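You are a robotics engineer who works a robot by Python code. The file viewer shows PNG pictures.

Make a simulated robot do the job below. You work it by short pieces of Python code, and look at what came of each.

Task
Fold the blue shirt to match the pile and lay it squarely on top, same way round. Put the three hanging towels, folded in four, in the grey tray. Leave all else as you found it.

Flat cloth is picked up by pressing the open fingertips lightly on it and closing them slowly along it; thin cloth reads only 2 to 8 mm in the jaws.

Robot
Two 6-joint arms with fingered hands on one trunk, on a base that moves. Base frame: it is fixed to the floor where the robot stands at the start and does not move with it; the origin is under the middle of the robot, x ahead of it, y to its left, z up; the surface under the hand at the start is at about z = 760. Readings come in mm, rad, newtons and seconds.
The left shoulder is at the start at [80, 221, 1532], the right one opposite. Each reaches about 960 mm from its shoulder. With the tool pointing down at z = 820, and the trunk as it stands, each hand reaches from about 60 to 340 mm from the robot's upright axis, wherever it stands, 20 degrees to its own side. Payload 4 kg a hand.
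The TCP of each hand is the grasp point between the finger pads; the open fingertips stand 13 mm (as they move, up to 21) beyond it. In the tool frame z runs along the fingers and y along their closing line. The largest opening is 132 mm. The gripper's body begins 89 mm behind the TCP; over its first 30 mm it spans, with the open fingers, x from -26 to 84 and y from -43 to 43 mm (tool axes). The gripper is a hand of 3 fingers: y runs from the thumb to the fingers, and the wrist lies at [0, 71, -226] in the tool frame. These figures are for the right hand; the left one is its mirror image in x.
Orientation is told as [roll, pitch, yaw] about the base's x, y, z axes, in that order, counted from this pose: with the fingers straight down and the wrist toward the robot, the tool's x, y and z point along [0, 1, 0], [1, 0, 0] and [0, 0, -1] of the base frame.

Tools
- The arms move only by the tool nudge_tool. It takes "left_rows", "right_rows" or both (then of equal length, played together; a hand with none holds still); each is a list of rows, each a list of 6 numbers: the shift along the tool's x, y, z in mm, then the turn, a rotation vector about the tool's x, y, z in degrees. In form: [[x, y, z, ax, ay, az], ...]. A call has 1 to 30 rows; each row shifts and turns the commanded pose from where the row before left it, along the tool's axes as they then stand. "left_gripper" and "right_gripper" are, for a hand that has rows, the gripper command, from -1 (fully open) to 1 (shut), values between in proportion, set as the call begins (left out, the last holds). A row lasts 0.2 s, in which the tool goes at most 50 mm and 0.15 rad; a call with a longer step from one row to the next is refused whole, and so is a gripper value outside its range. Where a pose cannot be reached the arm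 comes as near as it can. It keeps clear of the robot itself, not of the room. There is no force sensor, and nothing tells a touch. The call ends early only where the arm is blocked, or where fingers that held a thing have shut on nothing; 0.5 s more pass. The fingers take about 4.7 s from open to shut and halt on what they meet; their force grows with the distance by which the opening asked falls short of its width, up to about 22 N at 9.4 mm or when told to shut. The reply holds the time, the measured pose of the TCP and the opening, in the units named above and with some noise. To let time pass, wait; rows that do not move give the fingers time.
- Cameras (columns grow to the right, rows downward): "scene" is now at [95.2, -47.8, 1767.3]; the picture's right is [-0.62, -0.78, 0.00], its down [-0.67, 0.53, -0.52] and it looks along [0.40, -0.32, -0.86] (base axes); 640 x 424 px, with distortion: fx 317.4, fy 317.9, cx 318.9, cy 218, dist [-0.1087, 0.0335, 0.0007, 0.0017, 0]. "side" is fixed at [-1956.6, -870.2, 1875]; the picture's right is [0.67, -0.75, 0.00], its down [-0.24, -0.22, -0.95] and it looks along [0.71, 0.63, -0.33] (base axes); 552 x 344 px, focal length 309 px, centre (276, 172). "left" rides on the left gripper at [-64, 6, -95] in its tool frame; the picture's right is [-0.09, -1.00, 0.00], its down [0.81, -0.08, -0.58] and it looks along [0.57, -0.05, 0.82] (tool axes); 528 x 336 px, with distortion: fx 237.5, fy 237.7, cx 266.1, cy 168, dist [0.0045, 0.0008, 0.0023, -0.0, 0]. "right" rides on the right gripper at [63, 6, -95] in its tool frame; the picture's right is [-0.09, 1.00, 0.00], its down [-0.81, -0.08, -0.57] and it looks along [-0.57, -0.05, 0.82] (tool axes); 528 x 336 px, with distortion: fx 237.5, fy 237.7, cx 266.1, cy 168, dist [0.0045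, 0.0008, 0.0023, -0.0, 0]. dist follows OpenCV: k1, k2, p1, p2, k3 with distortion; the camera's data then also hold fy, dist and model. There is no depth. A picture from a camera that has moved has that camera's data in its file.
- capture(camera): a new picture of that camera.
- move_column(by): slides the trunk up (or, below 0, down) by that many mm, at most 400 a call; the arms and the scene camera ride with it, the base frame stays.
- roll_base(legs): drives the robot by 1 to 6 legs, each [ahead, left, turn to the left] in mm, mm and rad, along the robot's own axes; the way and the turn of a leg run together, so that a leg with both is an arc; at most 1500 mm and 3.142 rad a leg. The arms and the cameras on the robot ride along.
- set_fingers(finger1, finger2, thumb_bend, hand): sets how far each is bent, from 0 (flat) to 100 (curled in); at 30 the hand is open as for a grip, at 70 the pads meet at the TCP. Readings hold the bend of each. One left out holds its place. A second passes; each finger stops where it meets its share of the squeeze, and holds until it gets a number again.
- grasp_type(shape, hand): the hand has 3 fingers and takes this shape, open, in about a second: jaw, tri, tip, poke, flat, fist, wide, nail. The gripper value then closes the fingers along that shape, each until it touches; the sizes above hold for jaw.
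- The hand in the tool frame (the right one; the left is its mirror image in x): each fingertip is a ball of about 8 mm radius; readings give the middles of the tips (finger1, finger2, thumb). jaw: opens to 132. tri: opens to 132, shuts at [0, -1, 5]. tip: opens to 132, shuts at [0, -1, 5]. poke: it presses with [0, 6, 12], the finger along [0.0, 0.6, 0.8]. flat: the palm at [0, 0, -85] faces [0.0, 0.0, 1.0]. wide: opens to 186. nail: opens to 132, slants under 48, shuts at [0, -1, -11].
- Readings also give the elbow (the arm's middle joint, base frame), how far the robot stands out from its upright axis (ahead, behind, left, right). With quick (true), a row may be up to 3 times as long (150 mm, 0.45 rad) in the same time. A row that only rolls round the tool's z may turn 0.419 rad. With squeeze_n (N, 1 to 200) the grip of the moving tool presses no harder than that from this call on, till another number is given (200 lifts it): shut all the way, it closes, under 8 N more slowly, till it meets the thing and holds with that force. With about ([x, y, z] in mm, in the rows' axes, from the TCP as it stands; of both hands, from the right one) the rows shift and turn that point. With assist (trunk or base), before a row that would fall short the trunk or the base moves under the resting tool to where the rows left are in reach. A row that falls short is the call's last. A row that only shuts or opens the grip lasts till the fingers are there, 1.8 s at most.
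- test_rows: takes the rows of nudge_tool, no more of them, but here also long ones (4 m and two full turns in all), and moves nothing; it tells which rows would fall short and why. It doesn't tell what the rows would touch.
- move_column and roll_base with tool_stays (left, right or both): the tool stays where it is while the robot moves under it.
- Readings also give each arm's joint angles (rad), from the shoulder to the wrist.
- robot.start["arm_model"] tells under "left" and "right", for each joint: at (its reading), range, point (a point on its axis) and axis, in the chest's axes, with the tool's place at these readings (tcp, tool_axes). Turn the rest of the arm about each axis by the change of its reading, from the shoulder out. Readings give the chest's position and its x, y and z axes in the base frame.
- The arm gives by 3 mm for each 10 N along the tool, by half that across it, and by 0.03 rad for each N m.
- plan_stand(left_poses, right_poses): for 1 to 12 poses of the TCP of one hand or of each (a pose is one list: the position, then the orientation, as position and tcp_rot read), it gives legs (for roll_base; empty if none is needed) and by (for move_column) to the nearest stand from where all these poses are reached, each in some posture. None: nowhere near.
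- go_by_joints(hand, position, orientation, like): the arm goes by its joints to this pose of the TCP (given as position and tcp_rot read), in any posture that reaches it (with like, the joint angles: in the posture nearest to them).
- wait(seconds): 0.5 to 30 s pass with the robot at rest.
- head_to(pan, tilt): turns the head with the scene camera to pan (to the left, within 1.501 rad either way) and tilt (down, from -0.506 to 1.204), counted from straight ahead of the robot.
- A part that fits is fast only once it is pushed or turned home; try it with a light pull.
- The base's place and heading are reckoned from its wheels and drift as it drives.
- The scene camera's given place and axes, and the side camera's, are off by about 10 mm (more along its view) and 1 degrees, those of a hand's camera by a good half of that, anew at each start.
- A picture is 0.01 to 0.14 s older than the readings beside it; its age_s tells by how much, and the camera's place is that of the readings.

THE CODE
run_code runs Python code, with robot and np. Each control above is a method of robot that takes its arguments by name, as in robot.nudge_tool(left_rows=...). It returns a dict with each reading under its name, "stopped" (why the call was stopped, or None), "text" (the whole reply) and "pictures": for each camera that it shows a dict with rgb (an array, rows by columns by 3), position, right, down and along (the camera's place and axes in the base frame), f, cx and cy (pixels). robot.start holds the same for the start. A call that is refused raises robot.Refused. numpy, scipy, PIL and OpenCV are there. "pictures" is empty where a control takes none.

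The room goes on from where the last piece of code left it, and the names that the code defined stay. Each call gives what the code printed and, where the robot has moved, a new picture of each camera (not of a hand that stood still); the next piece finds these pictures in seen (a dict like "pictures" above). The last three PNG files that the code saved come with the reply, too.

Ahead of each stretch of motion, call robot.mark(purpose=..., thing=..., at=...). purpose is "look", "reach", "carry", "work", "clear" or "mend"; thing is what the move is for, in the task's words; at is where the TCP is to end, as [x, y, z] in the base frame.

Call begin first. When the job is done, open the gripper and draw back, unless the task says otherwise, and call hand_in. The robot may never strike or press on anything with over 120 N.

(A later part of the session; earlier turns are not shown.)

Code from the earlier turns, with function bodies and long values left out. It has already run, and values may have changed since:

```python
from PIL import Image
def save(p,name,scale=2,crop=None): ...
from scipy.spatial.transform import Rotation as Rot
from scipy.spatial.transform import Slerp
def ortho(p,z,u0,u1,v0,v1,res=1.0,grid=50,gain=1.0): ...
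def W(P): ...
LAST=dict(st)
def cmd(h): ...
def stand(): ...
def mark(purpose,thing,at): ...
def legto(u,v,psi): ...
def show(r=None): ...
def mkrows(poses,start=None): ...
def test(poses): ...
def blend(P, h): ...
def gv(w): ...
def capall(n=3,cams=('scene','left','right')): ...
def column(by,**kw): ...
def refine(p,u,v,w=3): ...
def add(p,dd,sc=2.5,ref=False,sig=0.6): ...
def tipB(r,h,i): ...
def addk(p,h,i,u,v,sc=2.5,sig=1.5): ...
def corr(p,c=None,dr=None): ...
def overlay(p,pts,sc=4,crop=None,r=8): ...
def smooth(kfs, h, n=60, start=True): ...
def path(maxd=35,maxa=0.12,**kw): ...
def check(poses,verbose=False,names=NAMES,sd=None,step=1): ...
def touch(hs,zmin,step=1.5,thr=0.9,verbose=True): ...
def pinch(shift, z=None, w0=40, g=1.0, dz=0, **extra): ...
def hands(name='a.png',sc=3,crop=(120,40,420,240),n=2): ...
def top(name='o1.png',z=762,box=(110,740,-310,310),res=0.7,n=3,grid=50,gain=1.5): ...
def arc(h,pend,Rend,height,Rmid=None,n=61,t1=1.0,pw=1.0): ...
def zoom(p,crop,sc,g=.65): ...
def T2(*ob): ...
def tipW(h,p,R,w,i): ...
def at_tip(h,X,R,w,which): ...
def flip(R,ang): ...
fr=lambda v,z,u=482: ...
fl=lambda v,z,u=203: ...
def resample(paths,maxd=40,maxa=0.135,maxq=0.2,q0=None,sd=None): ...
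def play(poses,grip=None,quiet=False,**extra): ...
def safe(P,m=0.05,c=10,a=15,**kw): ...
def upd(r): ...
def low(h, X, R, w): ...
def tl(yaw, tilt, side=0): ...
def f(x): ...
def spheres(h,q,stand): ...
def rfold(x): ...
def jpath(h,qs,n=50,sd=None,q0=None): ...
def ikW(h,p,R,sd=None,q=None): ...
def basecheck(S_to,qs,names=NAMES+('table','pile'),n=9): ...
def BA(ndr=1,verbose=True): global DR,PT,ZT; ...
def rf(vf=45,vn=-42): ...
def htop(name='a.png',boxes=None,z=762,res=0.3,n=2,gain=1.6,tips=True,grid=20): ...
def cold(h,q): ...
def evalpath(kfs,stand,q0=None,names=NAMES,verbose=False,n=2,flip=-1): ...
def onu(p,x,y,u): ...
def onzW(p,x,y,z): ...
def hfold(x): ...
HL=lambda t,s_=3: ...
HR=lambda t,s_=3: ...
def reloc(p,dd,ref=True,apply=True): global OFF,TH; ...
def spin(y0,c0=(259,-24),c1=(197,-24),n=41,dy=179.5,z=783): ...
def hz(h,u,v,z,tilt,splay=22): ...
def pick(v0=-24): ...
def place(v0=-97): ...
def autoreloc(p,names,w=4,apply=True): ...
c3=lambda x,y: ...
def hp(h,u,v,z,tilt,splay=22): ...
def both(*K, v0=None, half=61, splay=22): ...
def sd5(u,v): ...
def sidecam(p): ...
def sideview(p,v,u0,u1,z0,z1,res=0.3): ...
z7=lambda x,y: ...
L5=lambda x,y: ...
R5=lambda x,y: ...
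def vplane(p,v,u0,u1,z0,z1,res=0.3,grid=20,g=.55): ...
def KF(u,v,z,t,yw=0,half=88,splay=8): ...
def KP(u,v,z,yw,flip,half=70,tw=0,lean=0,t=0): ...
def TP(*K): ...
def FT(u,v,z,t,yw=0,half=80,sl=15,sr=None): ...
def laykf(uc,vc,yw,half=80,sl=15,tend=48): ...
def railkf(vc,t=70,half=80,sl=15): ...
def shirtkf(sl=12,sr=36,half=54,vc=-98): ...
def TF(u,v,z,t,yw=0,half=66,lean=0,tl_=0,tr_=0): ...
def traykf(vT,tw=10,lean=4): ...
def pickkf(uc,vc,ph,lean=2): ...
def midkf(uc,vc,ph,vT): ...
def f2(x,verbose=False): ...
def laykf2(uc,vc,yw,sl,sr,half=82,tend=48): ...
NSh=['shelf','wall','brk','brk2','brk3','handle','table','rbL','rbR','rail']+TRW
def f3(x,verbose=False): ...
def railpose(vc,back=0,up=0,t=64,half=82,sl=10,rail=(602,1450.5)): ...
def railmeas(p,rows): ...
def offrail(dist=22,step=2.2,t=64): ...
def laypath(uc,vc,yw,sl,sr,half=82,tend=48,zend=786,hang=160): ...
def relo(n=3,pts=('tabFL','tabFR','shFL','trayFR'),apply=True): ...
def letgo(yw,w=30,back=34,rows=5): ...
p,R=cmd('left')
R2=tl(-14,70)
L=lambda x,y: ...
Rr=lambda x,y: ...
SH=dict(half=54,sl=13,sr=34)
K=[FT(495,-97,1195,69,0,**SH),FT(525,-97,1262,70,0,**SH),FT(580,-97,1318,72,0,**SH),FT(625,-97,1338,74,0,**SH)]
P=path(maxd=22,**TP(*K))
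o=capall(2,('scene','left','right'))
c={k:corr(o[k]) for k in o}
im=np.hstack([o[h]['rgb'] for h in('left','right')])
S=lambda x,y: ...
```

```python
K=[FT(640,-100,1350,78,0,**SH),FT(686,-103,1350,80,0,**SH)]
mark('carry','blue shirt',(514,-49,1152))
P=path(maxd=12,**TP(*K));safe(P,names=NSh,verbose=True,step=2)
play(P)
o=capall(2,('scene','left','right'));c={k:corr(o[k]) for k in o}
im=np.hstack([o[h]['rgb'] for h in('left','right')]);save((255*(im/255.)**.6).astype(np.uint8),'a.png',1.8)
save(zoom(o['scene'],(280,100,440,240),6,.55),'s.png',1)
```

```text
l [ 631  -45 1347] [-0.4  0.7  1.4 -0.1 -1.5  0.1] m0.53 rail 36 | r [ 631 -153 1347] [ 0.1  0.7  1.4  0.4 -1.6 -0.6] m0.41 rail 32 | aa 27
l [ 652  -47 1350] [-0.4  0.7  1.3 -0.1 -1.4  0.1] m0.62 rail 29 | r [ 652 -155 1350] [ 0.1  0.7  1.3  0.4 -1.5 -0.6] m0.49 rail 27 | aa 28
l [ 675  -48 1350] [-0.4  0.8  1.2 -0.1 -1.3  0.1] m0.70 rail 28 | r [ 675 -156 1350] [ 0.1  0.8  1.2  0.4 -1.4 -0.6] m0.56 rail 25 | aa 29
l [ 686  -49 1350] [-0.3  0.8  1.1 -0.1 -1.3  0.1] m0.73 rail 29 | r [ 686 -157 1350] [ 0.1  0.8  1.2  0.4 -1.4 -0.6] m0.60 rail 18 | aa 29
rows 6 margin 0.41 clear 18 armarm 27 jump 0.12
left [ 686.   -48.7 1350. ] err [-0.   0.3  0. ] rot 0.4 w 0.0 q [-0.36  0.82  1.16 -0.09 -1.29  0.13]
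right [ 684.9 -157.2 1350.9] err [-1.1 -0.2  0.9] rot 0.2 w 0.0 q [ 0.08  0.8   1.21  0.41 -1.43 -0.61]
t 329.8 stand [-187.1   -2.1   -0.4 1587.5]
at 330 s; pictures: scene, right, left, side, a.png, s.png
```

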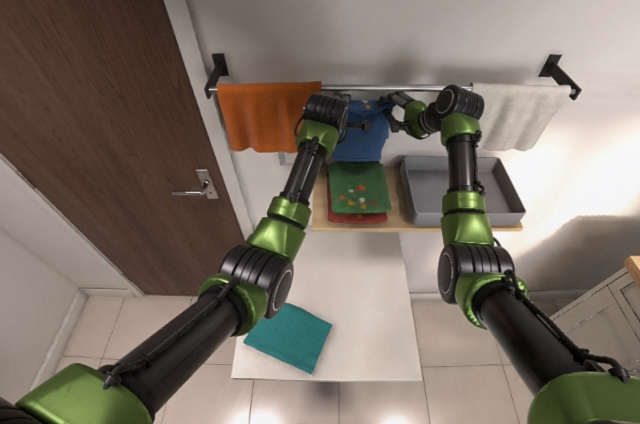

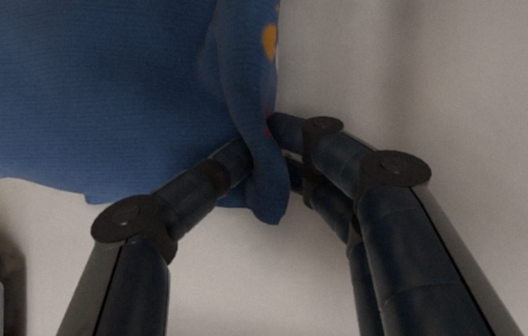

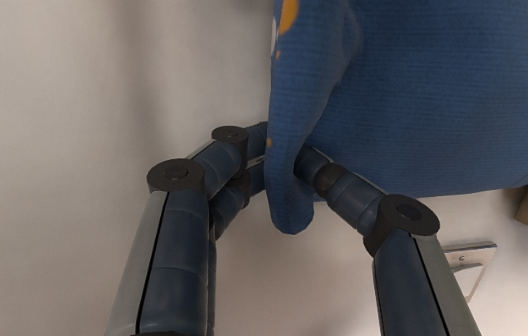

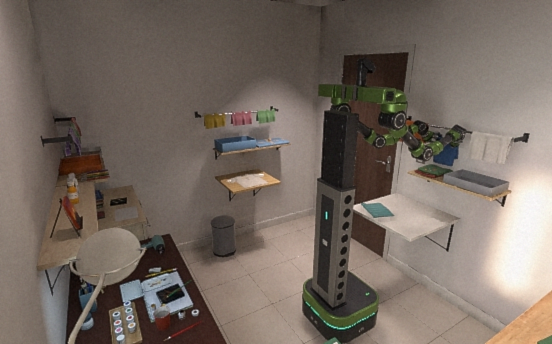

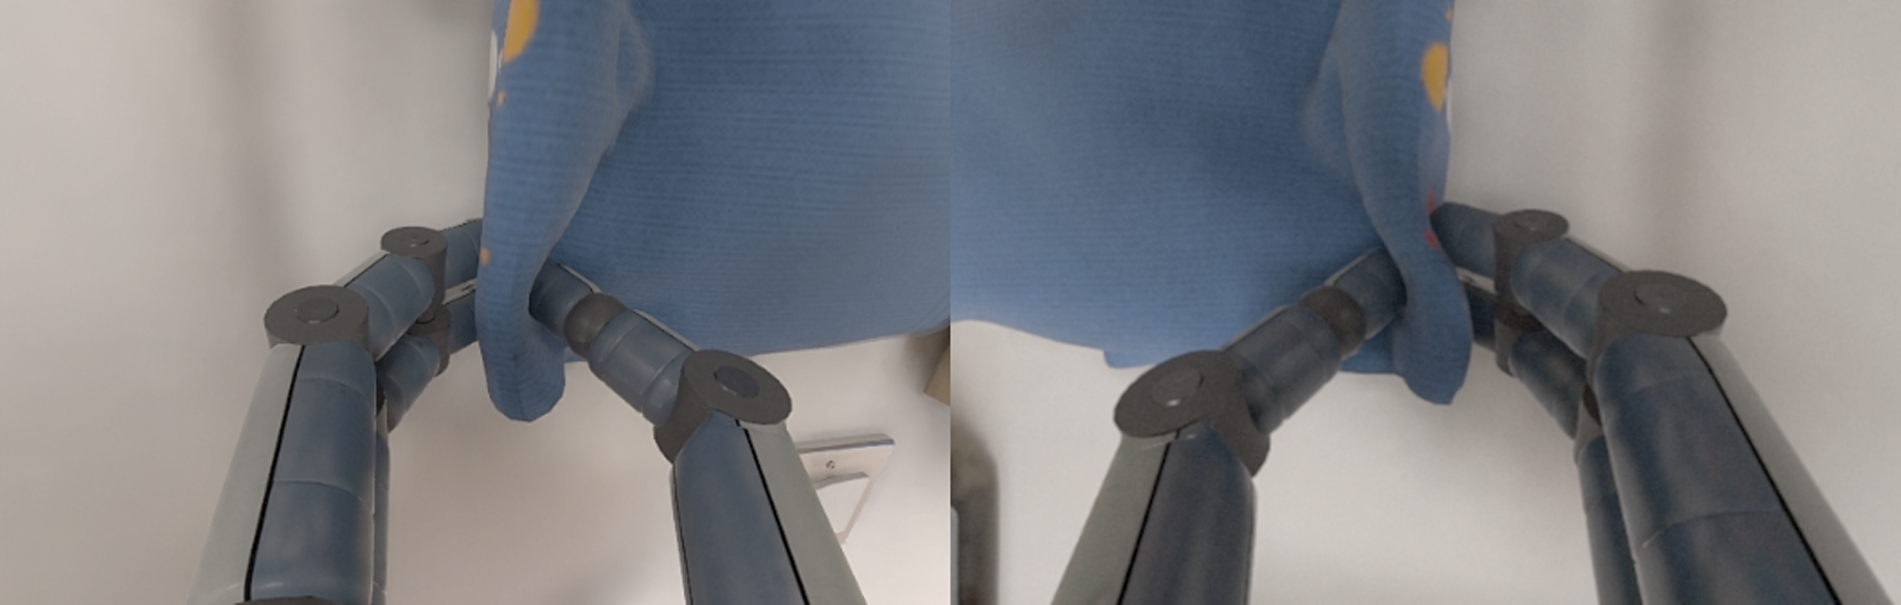

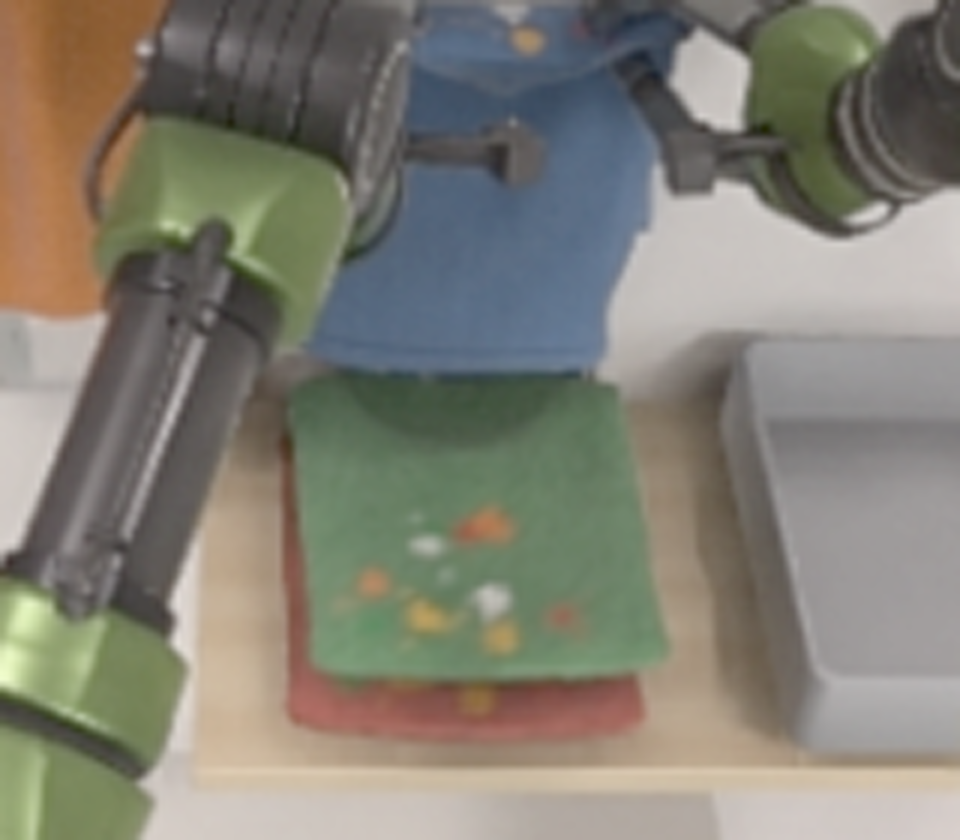

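```python
K=[FT(684,-103,1336,78,0,**SH),FT(655,-103,1321,72,0,**SH),FT(598,-103,1268,64,0,**SH)]
P=path(maxd=14,**TP(*K));safe(P,names=NSh)
play(P)
o=capall(2,('scene','left','right'));c={k:corr(o[k]) for k in o}
im=np.hstack([o[h]['rgb'] for h in('left','right')]);save((255*(im/255.)**.6).astype(np.uint8),'a.png',1.8)
save(zoom(o['scene'],(280,100,440,240),6,.55),'s.png',1)
```

```text
rows 9 margin 0.30 clear 23 armarm 21 jump 0.08
left [ 597.7  -49.  1268.1] err [-0.3  0.   0.1] rot 0.4 w 0.0 q [-0.4   0.67  1.36 -0.07 -1.62  0.16]
right [ 597.2 -156.8 1269.4] err [-0.8  0.2  1.4] rot 0.4 w 0.0 q [ 0.05  0.61  1.46  0.26 -1.72 -0.57]
t 334.3 stand [-188.1   -2.1   -0.4 1587.5]
at 334 s; pictures: scene, right, left, side, a.png, s.png
```

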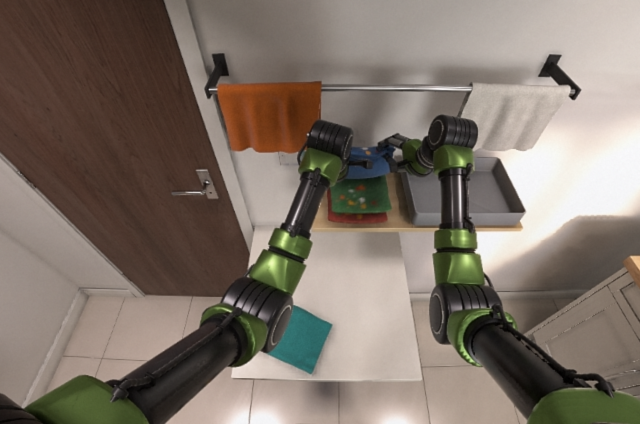

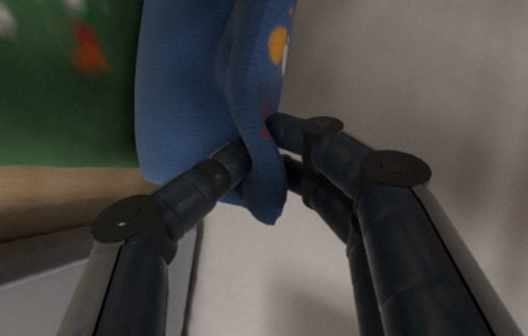

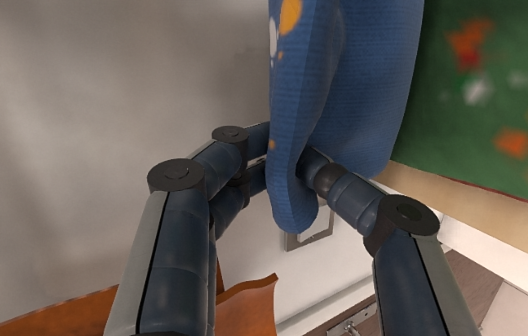

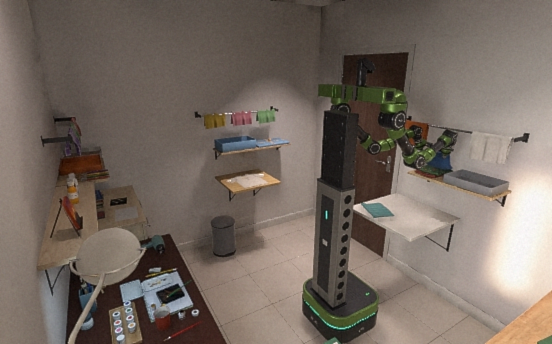

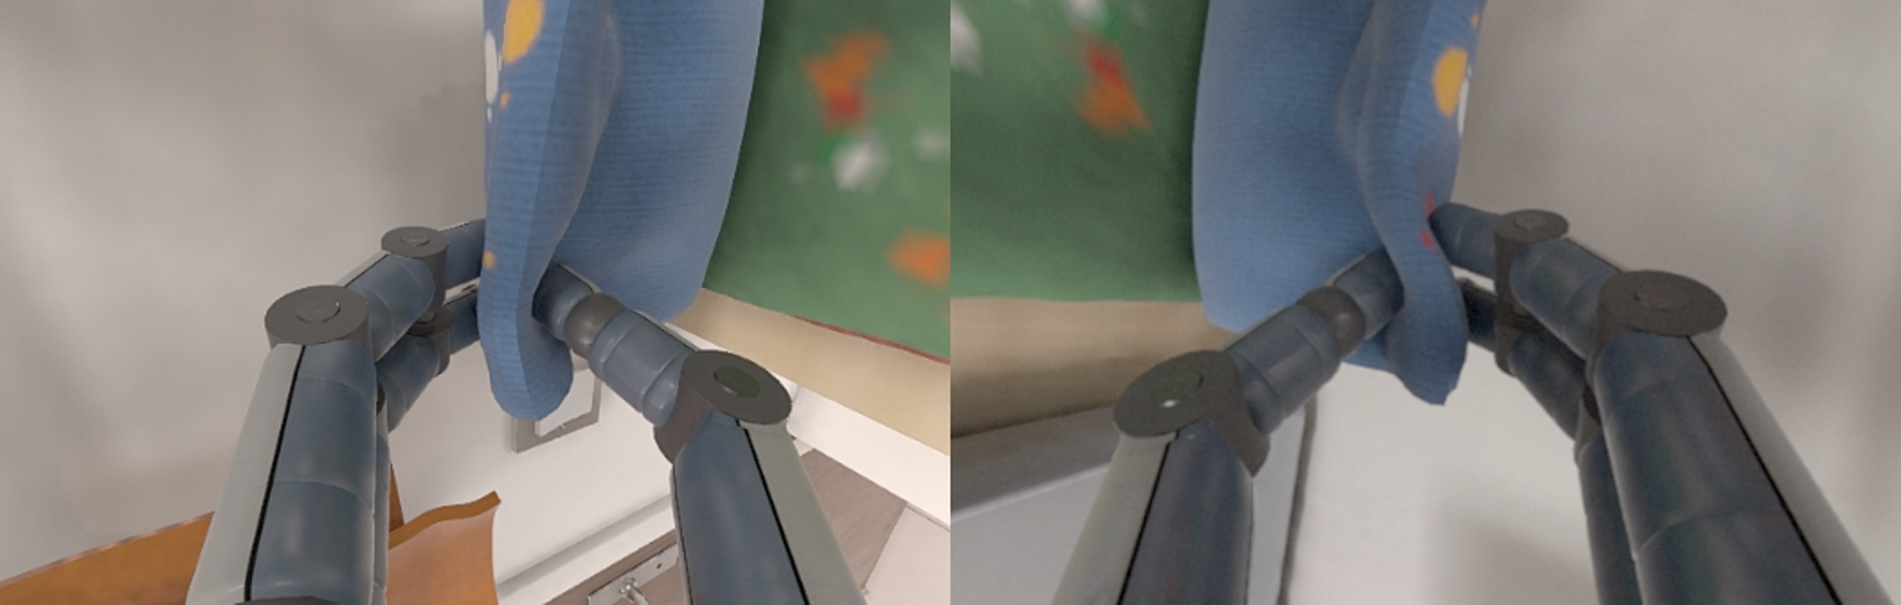

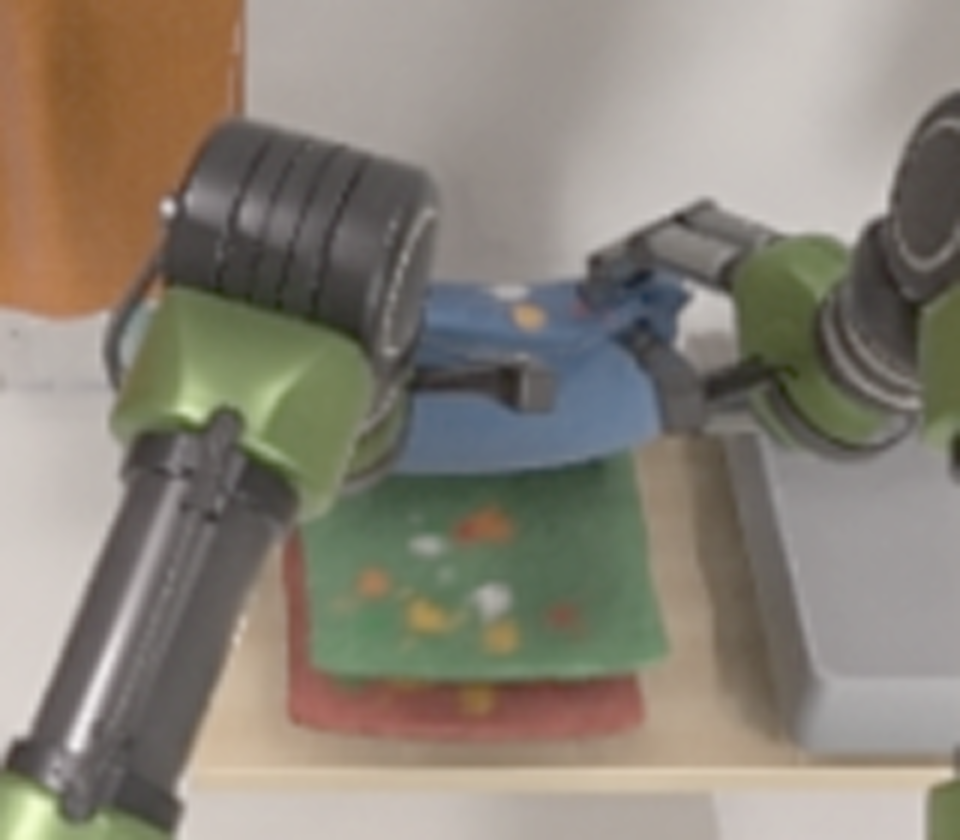

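```python
K=[FT(548,-103,1208,60,0,**SH),FT(518,-103,1163,66,0,**SH)]
P=path(maxd=14,**TP(*K));safe(P,names=NSh)
play(P)
o=capall(3,('scene','left','right'));c={k:corr(o[k]) for k in o}
im=np.hstack([o[h]['rgb'] for h in('left','right')]);save((255*(im/255.)**.6).astype(np.uint8),'a.png',1.8)
save(zoom(o['scene'],(300,140,420,240),8,.55),'s.png',1)
Image.fromarray(ortho(c['scene'],1150,440,740,-240,60,0.4,20,1.6)).save('o1.png')
```

```text
rows 10 margin 0.29 clear 42 armarm 18 jump 0.06
left [ 516.4  -48.5 1163.9] err [-1.6  0.5  0.9] rot 0.3 w 0.0 q [-0.46  0.37  1.52 -0.1  -1.45  0.23]
right [ 517.  -157.3 1164.1] err [-1.  -0.3  1.1] rot 0.4 w 0.0 q [ 0.07  0.3   1.62  0.28 -1.55 -0.62]
t 337.0 stand [-189.4   -2.    -0.4 1587.6]
at 337 s; pictures: scene, right, left, side, a.png, s.png, o1.png
```

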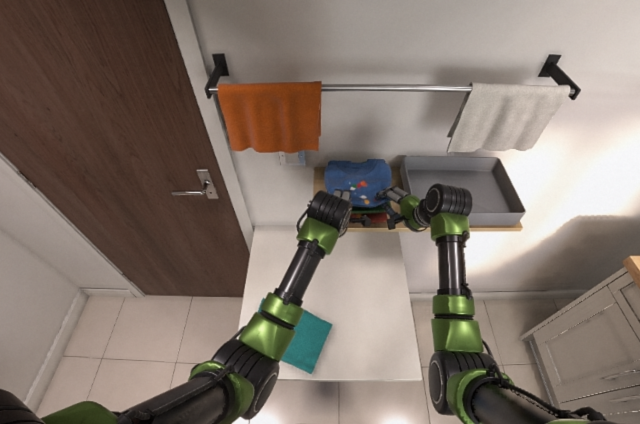

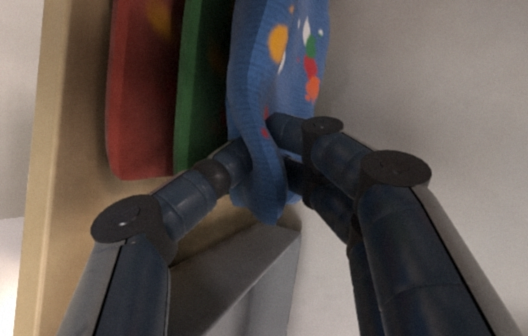

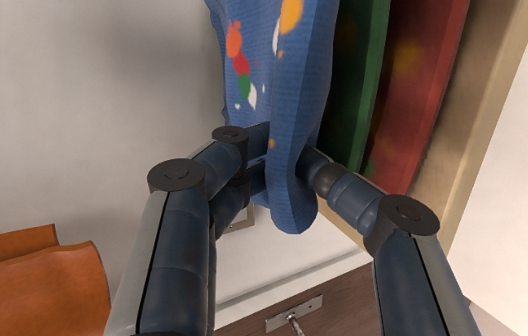

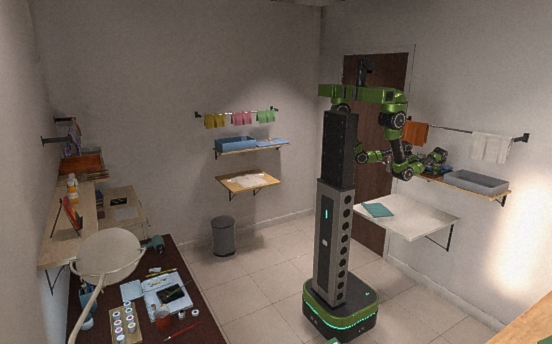

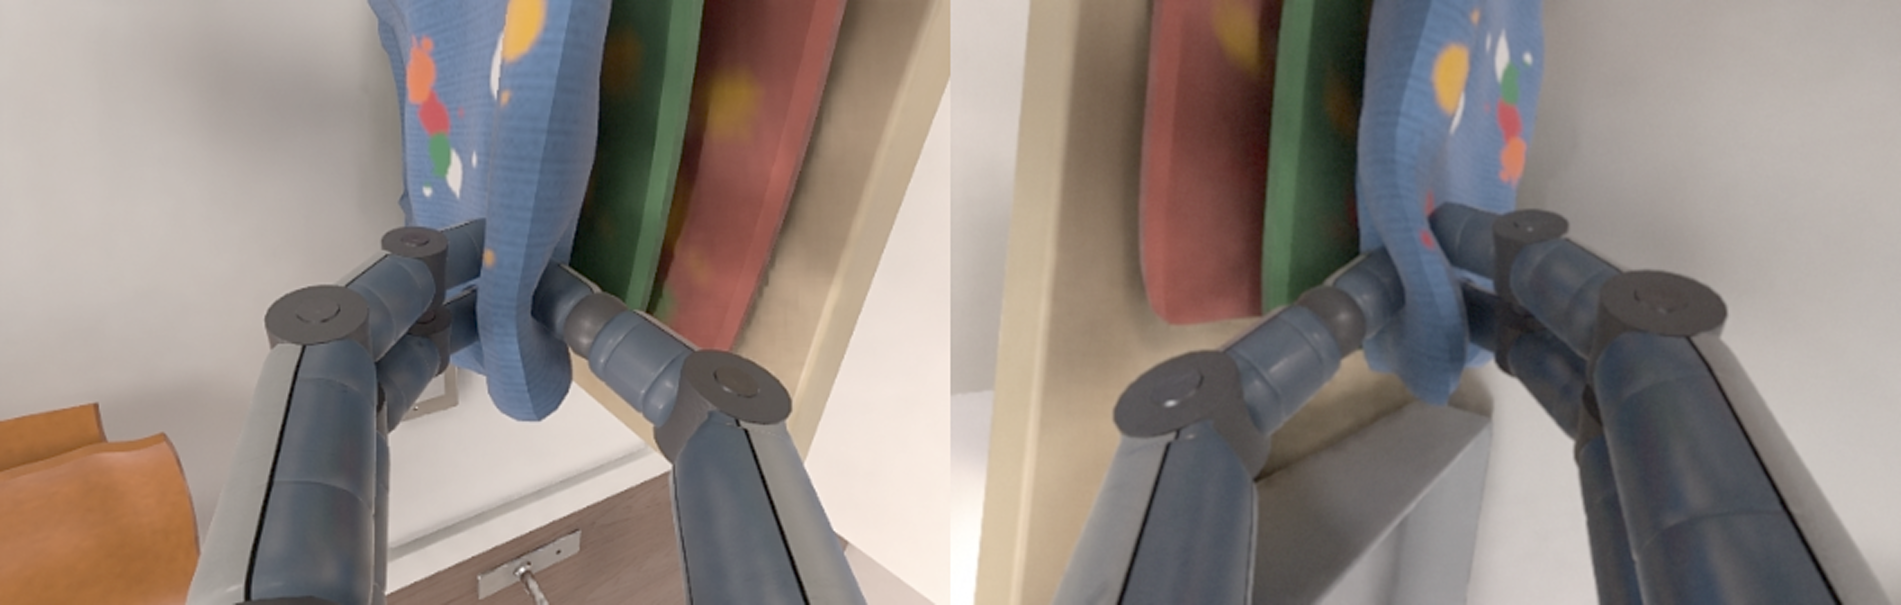

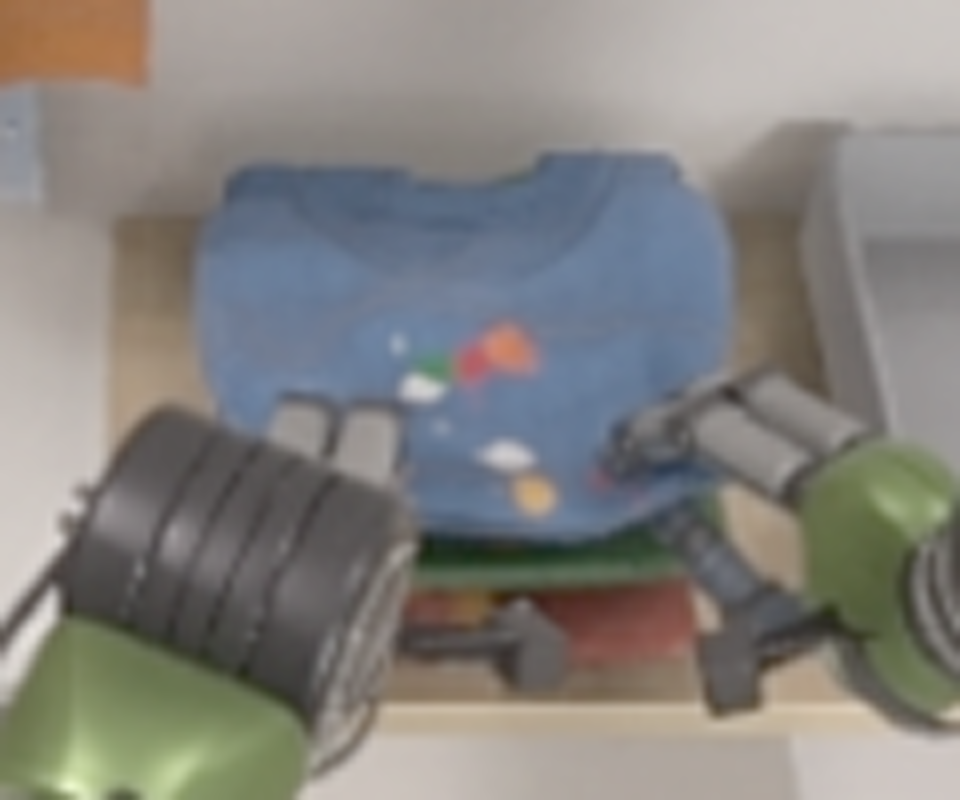

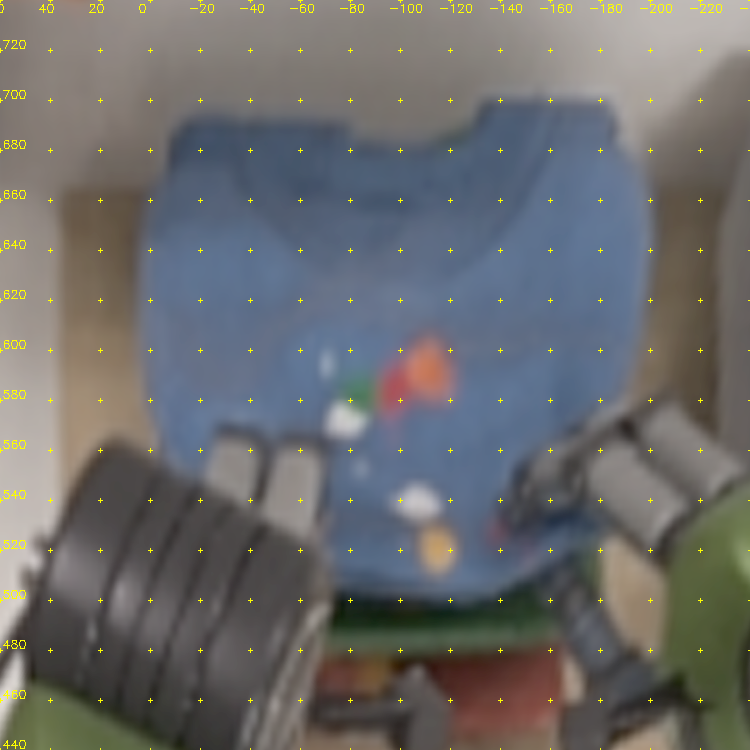

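```python
P=path(maxd=6,**TP(FT(518,-102,1155,65,0,**SH)));play(P,quiet=True)
mark('clear','blue shirt',(470,-30,1140))
def openfix(hs,w=30,rows=5):
    play({h:[(cmd(h)[0]+cmd(h)[1][:,1]*(w/2-2)*min(1,(i+1)/rows),cmd(h)[1]) for i in range(rows)] for h in hs},grip={h:gv(w) for h in hs},quiet=True)
openfix(['left'],w=30)
p,R=cmd('left')
P=path(maxd=9,left=[(p+np.array([-16,2,-5]),R),(p+np.array([-44,8,-20]),R)]);safe(P,names=NSh,a=5,verbose=True,step=2)
play(P)
o=capall(2,('scene','left','right'));c={k:corr(o[k]) for k in o}
im=np.hstack([o[h]['rgb'] for h in('left','right')]);save((255*(im/255.)**.6).astype(np.uint8),'a.png',1.8)
Image.fromarray(ortho(c['scene'],1150,440,740,-240,60,0.4,20,1.6)).save('o1.png')
```

```text
l [ 515  -48 1165] [-0.5  0.4  1.5 -0.1 -1.5  0.2] m0.54 shelf 46 | r [ 518 -156 1155] [ 0.1  0.3  1.6  0.3 -1.5 -0.6] m0.47 shelf 36 | aa 22
l [ 500  -46 1159] [-0.5  0.3  1.6 -0.1 -1.5  0.2] m0.54 shelf 41 | r [ 518 -156 1155] [ 0.1  0.3  1.6  0.3 -1.5 -0.6] m0.47 shelf 36 | aa 24
l [ 486  -43 1151] [-0.5  0.3  1.6 -0.1 -1.5  0.2] m0.54 shelf 37 | r [ 518 -156 1155] [ 0.1  0.3  1.6  0.3 -1.5 -0.6] m0.47 shelf 36 | aa 30
l [ 479  -41 1147] [-0.5  0.3  1.6 -0.1 -1.5  0.2] m0.55 shelf 37 | r [ 518 -156 1155] [ 0.1  0.3  1.6  0.3 -1.5 -0.6] m0.47 shelf 36 | aa 34
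rows 6 margin 0.47 clear 36 armarm 22 jump 0.05
left [ 478.4  -40.5 1146.9] err [-1.   0.7  0.1] rot 0.2 w 30.8 q [-0.48  0.27  1.62 -0.1  -1.47  0.25]
right [ 516.9 -155.9 1157. ] err [-1.1  0.1  2. ] rot 0.3 w 0.0 q [ 0.06  0.3   1.6   0.27 -1.55 -0.62]
t 342.3 stand [-189.7   -1.8   -0.4 1587.6]
at 343 s; pictures: scene, right, left, side, a.png, o1.png
```

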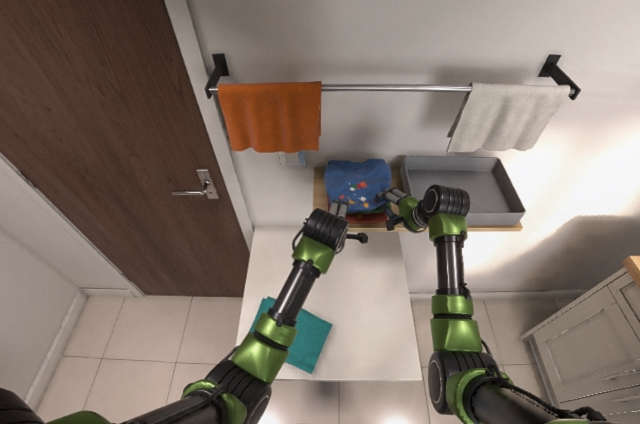

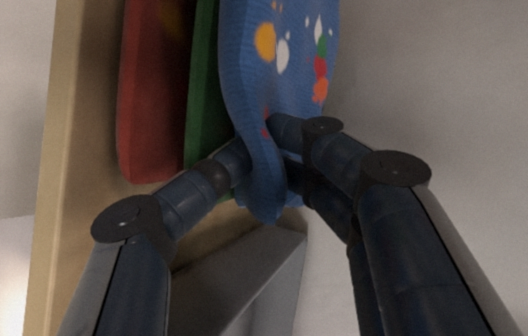

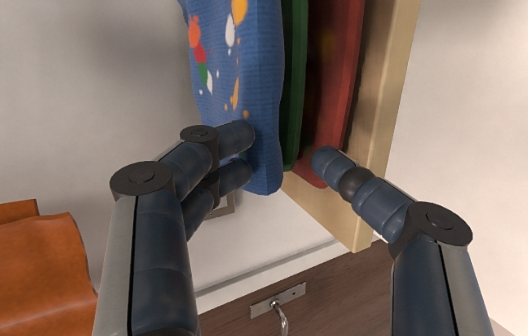

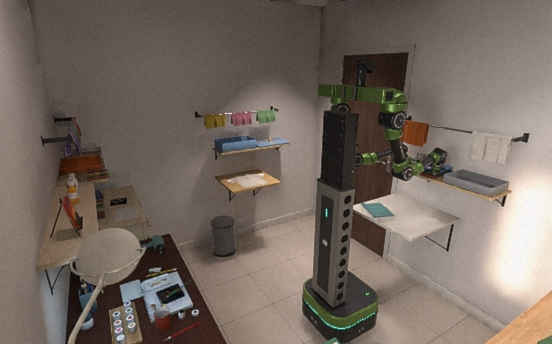

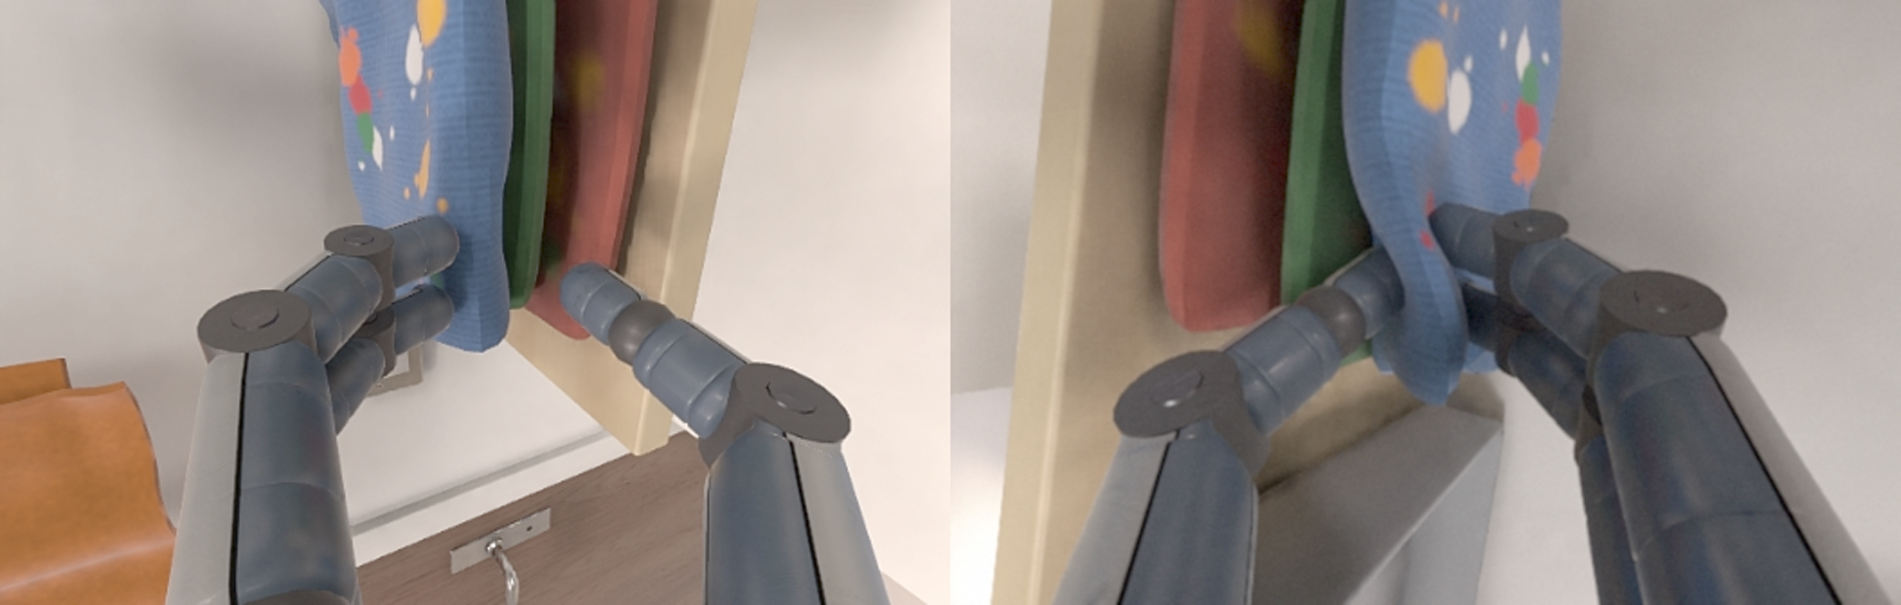

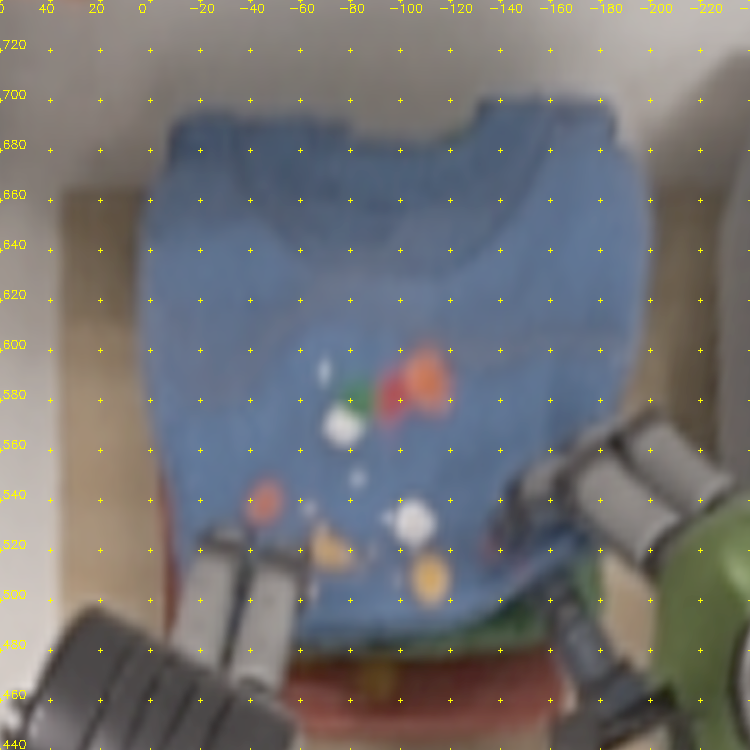

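```python
mark('clear','blue shirt',(480,-180,1147))
p,R=cmd('right')
play({'right':[(p+(R[:,1]*14+np.array([0,0,1.5]))*min(1,(i+1)/5),R) for i in range(5)]},grip={'right':gv(30)},quiet=True)
p,R=cmd('right')
P=path(maxd=9,right=[(p+np.array([-15,-7,-4]),R),(p+np.array([-42,-20,-16]),R)]);safe(P,names=NSh,a=5)
play(P,quiet=True)
K={'left':[((445,30,1155),tl(-40,78)),((465,95,1165),tl(-60,85))],'right':[((438,-220,1180),tl(45,75)),((455,-280,1200),tl(62,78))]}
P=path(maxd=35,**K);safe(P,names=NSh+['pile'],c=0,verbose=True,step=2)
play(P)
o=capall(4,('scene','left','right'));c={k:corr(o[k]) for k in o}
Image.fromarray(np.vstack([vplane(c['left'],-9,440,740,1075,1185,.22),vplane(c['right'],-190,440,740,1075,1185,.22)])).save('o2.png')
Image.fromarray(ortho(c['scene'],1150,440,740,-240,60,0.4,20,1.6)).save('o1.png')
save(np.hstack([zoom(o['left'],(200,0,430,220),4,.55),zoom(o['right'],(130,0,340,220),4,.55)]),'a.png',1)
```

```text
rows 6 margin 0.43 clear 37 armarm 36 jump 0.02
l [ 467  -25 1148] [-0.4  0.2  1.7 -0.  -1.4  0.1] m0.60 pile 2 | r [ 466 -182 1160] [ 0.1  0.2  1.7  0.3 -1.6 -0.7] m0.42 pile 9 | aa 88
l [ 450    6 1152] [-0.3  0.1  1.8  0.2 -1.3 -0.3] m0.70 pile 22 | r [ 444 -202 1172] [ 0.2  0.2  1.8  0.4 -1.6 -0.9] m0.41 pile 38 | aa 177
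l [ 445   37 1156] [-0.1  0.1  1.8  0.4 -1.3 -0.6] m0.72 pile 48 | r [ 438 -225 1182] [ 0.3  0.2  1.7  0.6 -1.6 -1. ] m0.38 trF 57 | aa 255
l [ 454   76 1162] [ 0.1  0.2  1.6  0.6 -1.4 -1. ] m0.63 shelf 72 | r [ 444 -260 1195] [ 0.4  0.3  1.5  0.6 -1.7 -1.3] m0.27 trF 49 | aa 332
l [ 465   95 1165] [ 0.1  0.2  1.5  0.7 -1.4 -1.2] m0.58 shelf 85 | r [ 455 -280 1200] [ 0.5  0.4  1.4  0.7 -1.8 -1.4] m0.24 trF 39 | aa 332
rows 8 margin 0.24 clear 2 armarm 88 jump 0.38
left [ 463.3   95.4 1165.6] err [-1.7  0.4  0.6] rot 0.2 w 30.8 q [ 0.14  0.24  1.52  0.72 -1.44 -1.16]
right [ 454.2 -279.6 1201.9] err [-0.8  0.4  1.9] rot 0.3 w 30.8 q [ 0.47  0.42  1.44  0.69 -1.78 -1.38]
t 348.0 stand [-189.2   -1.6   -0.4 1587.5]
at 348 s; pictures: scene, right, left, side, o2.png, o1.png, a.png
```

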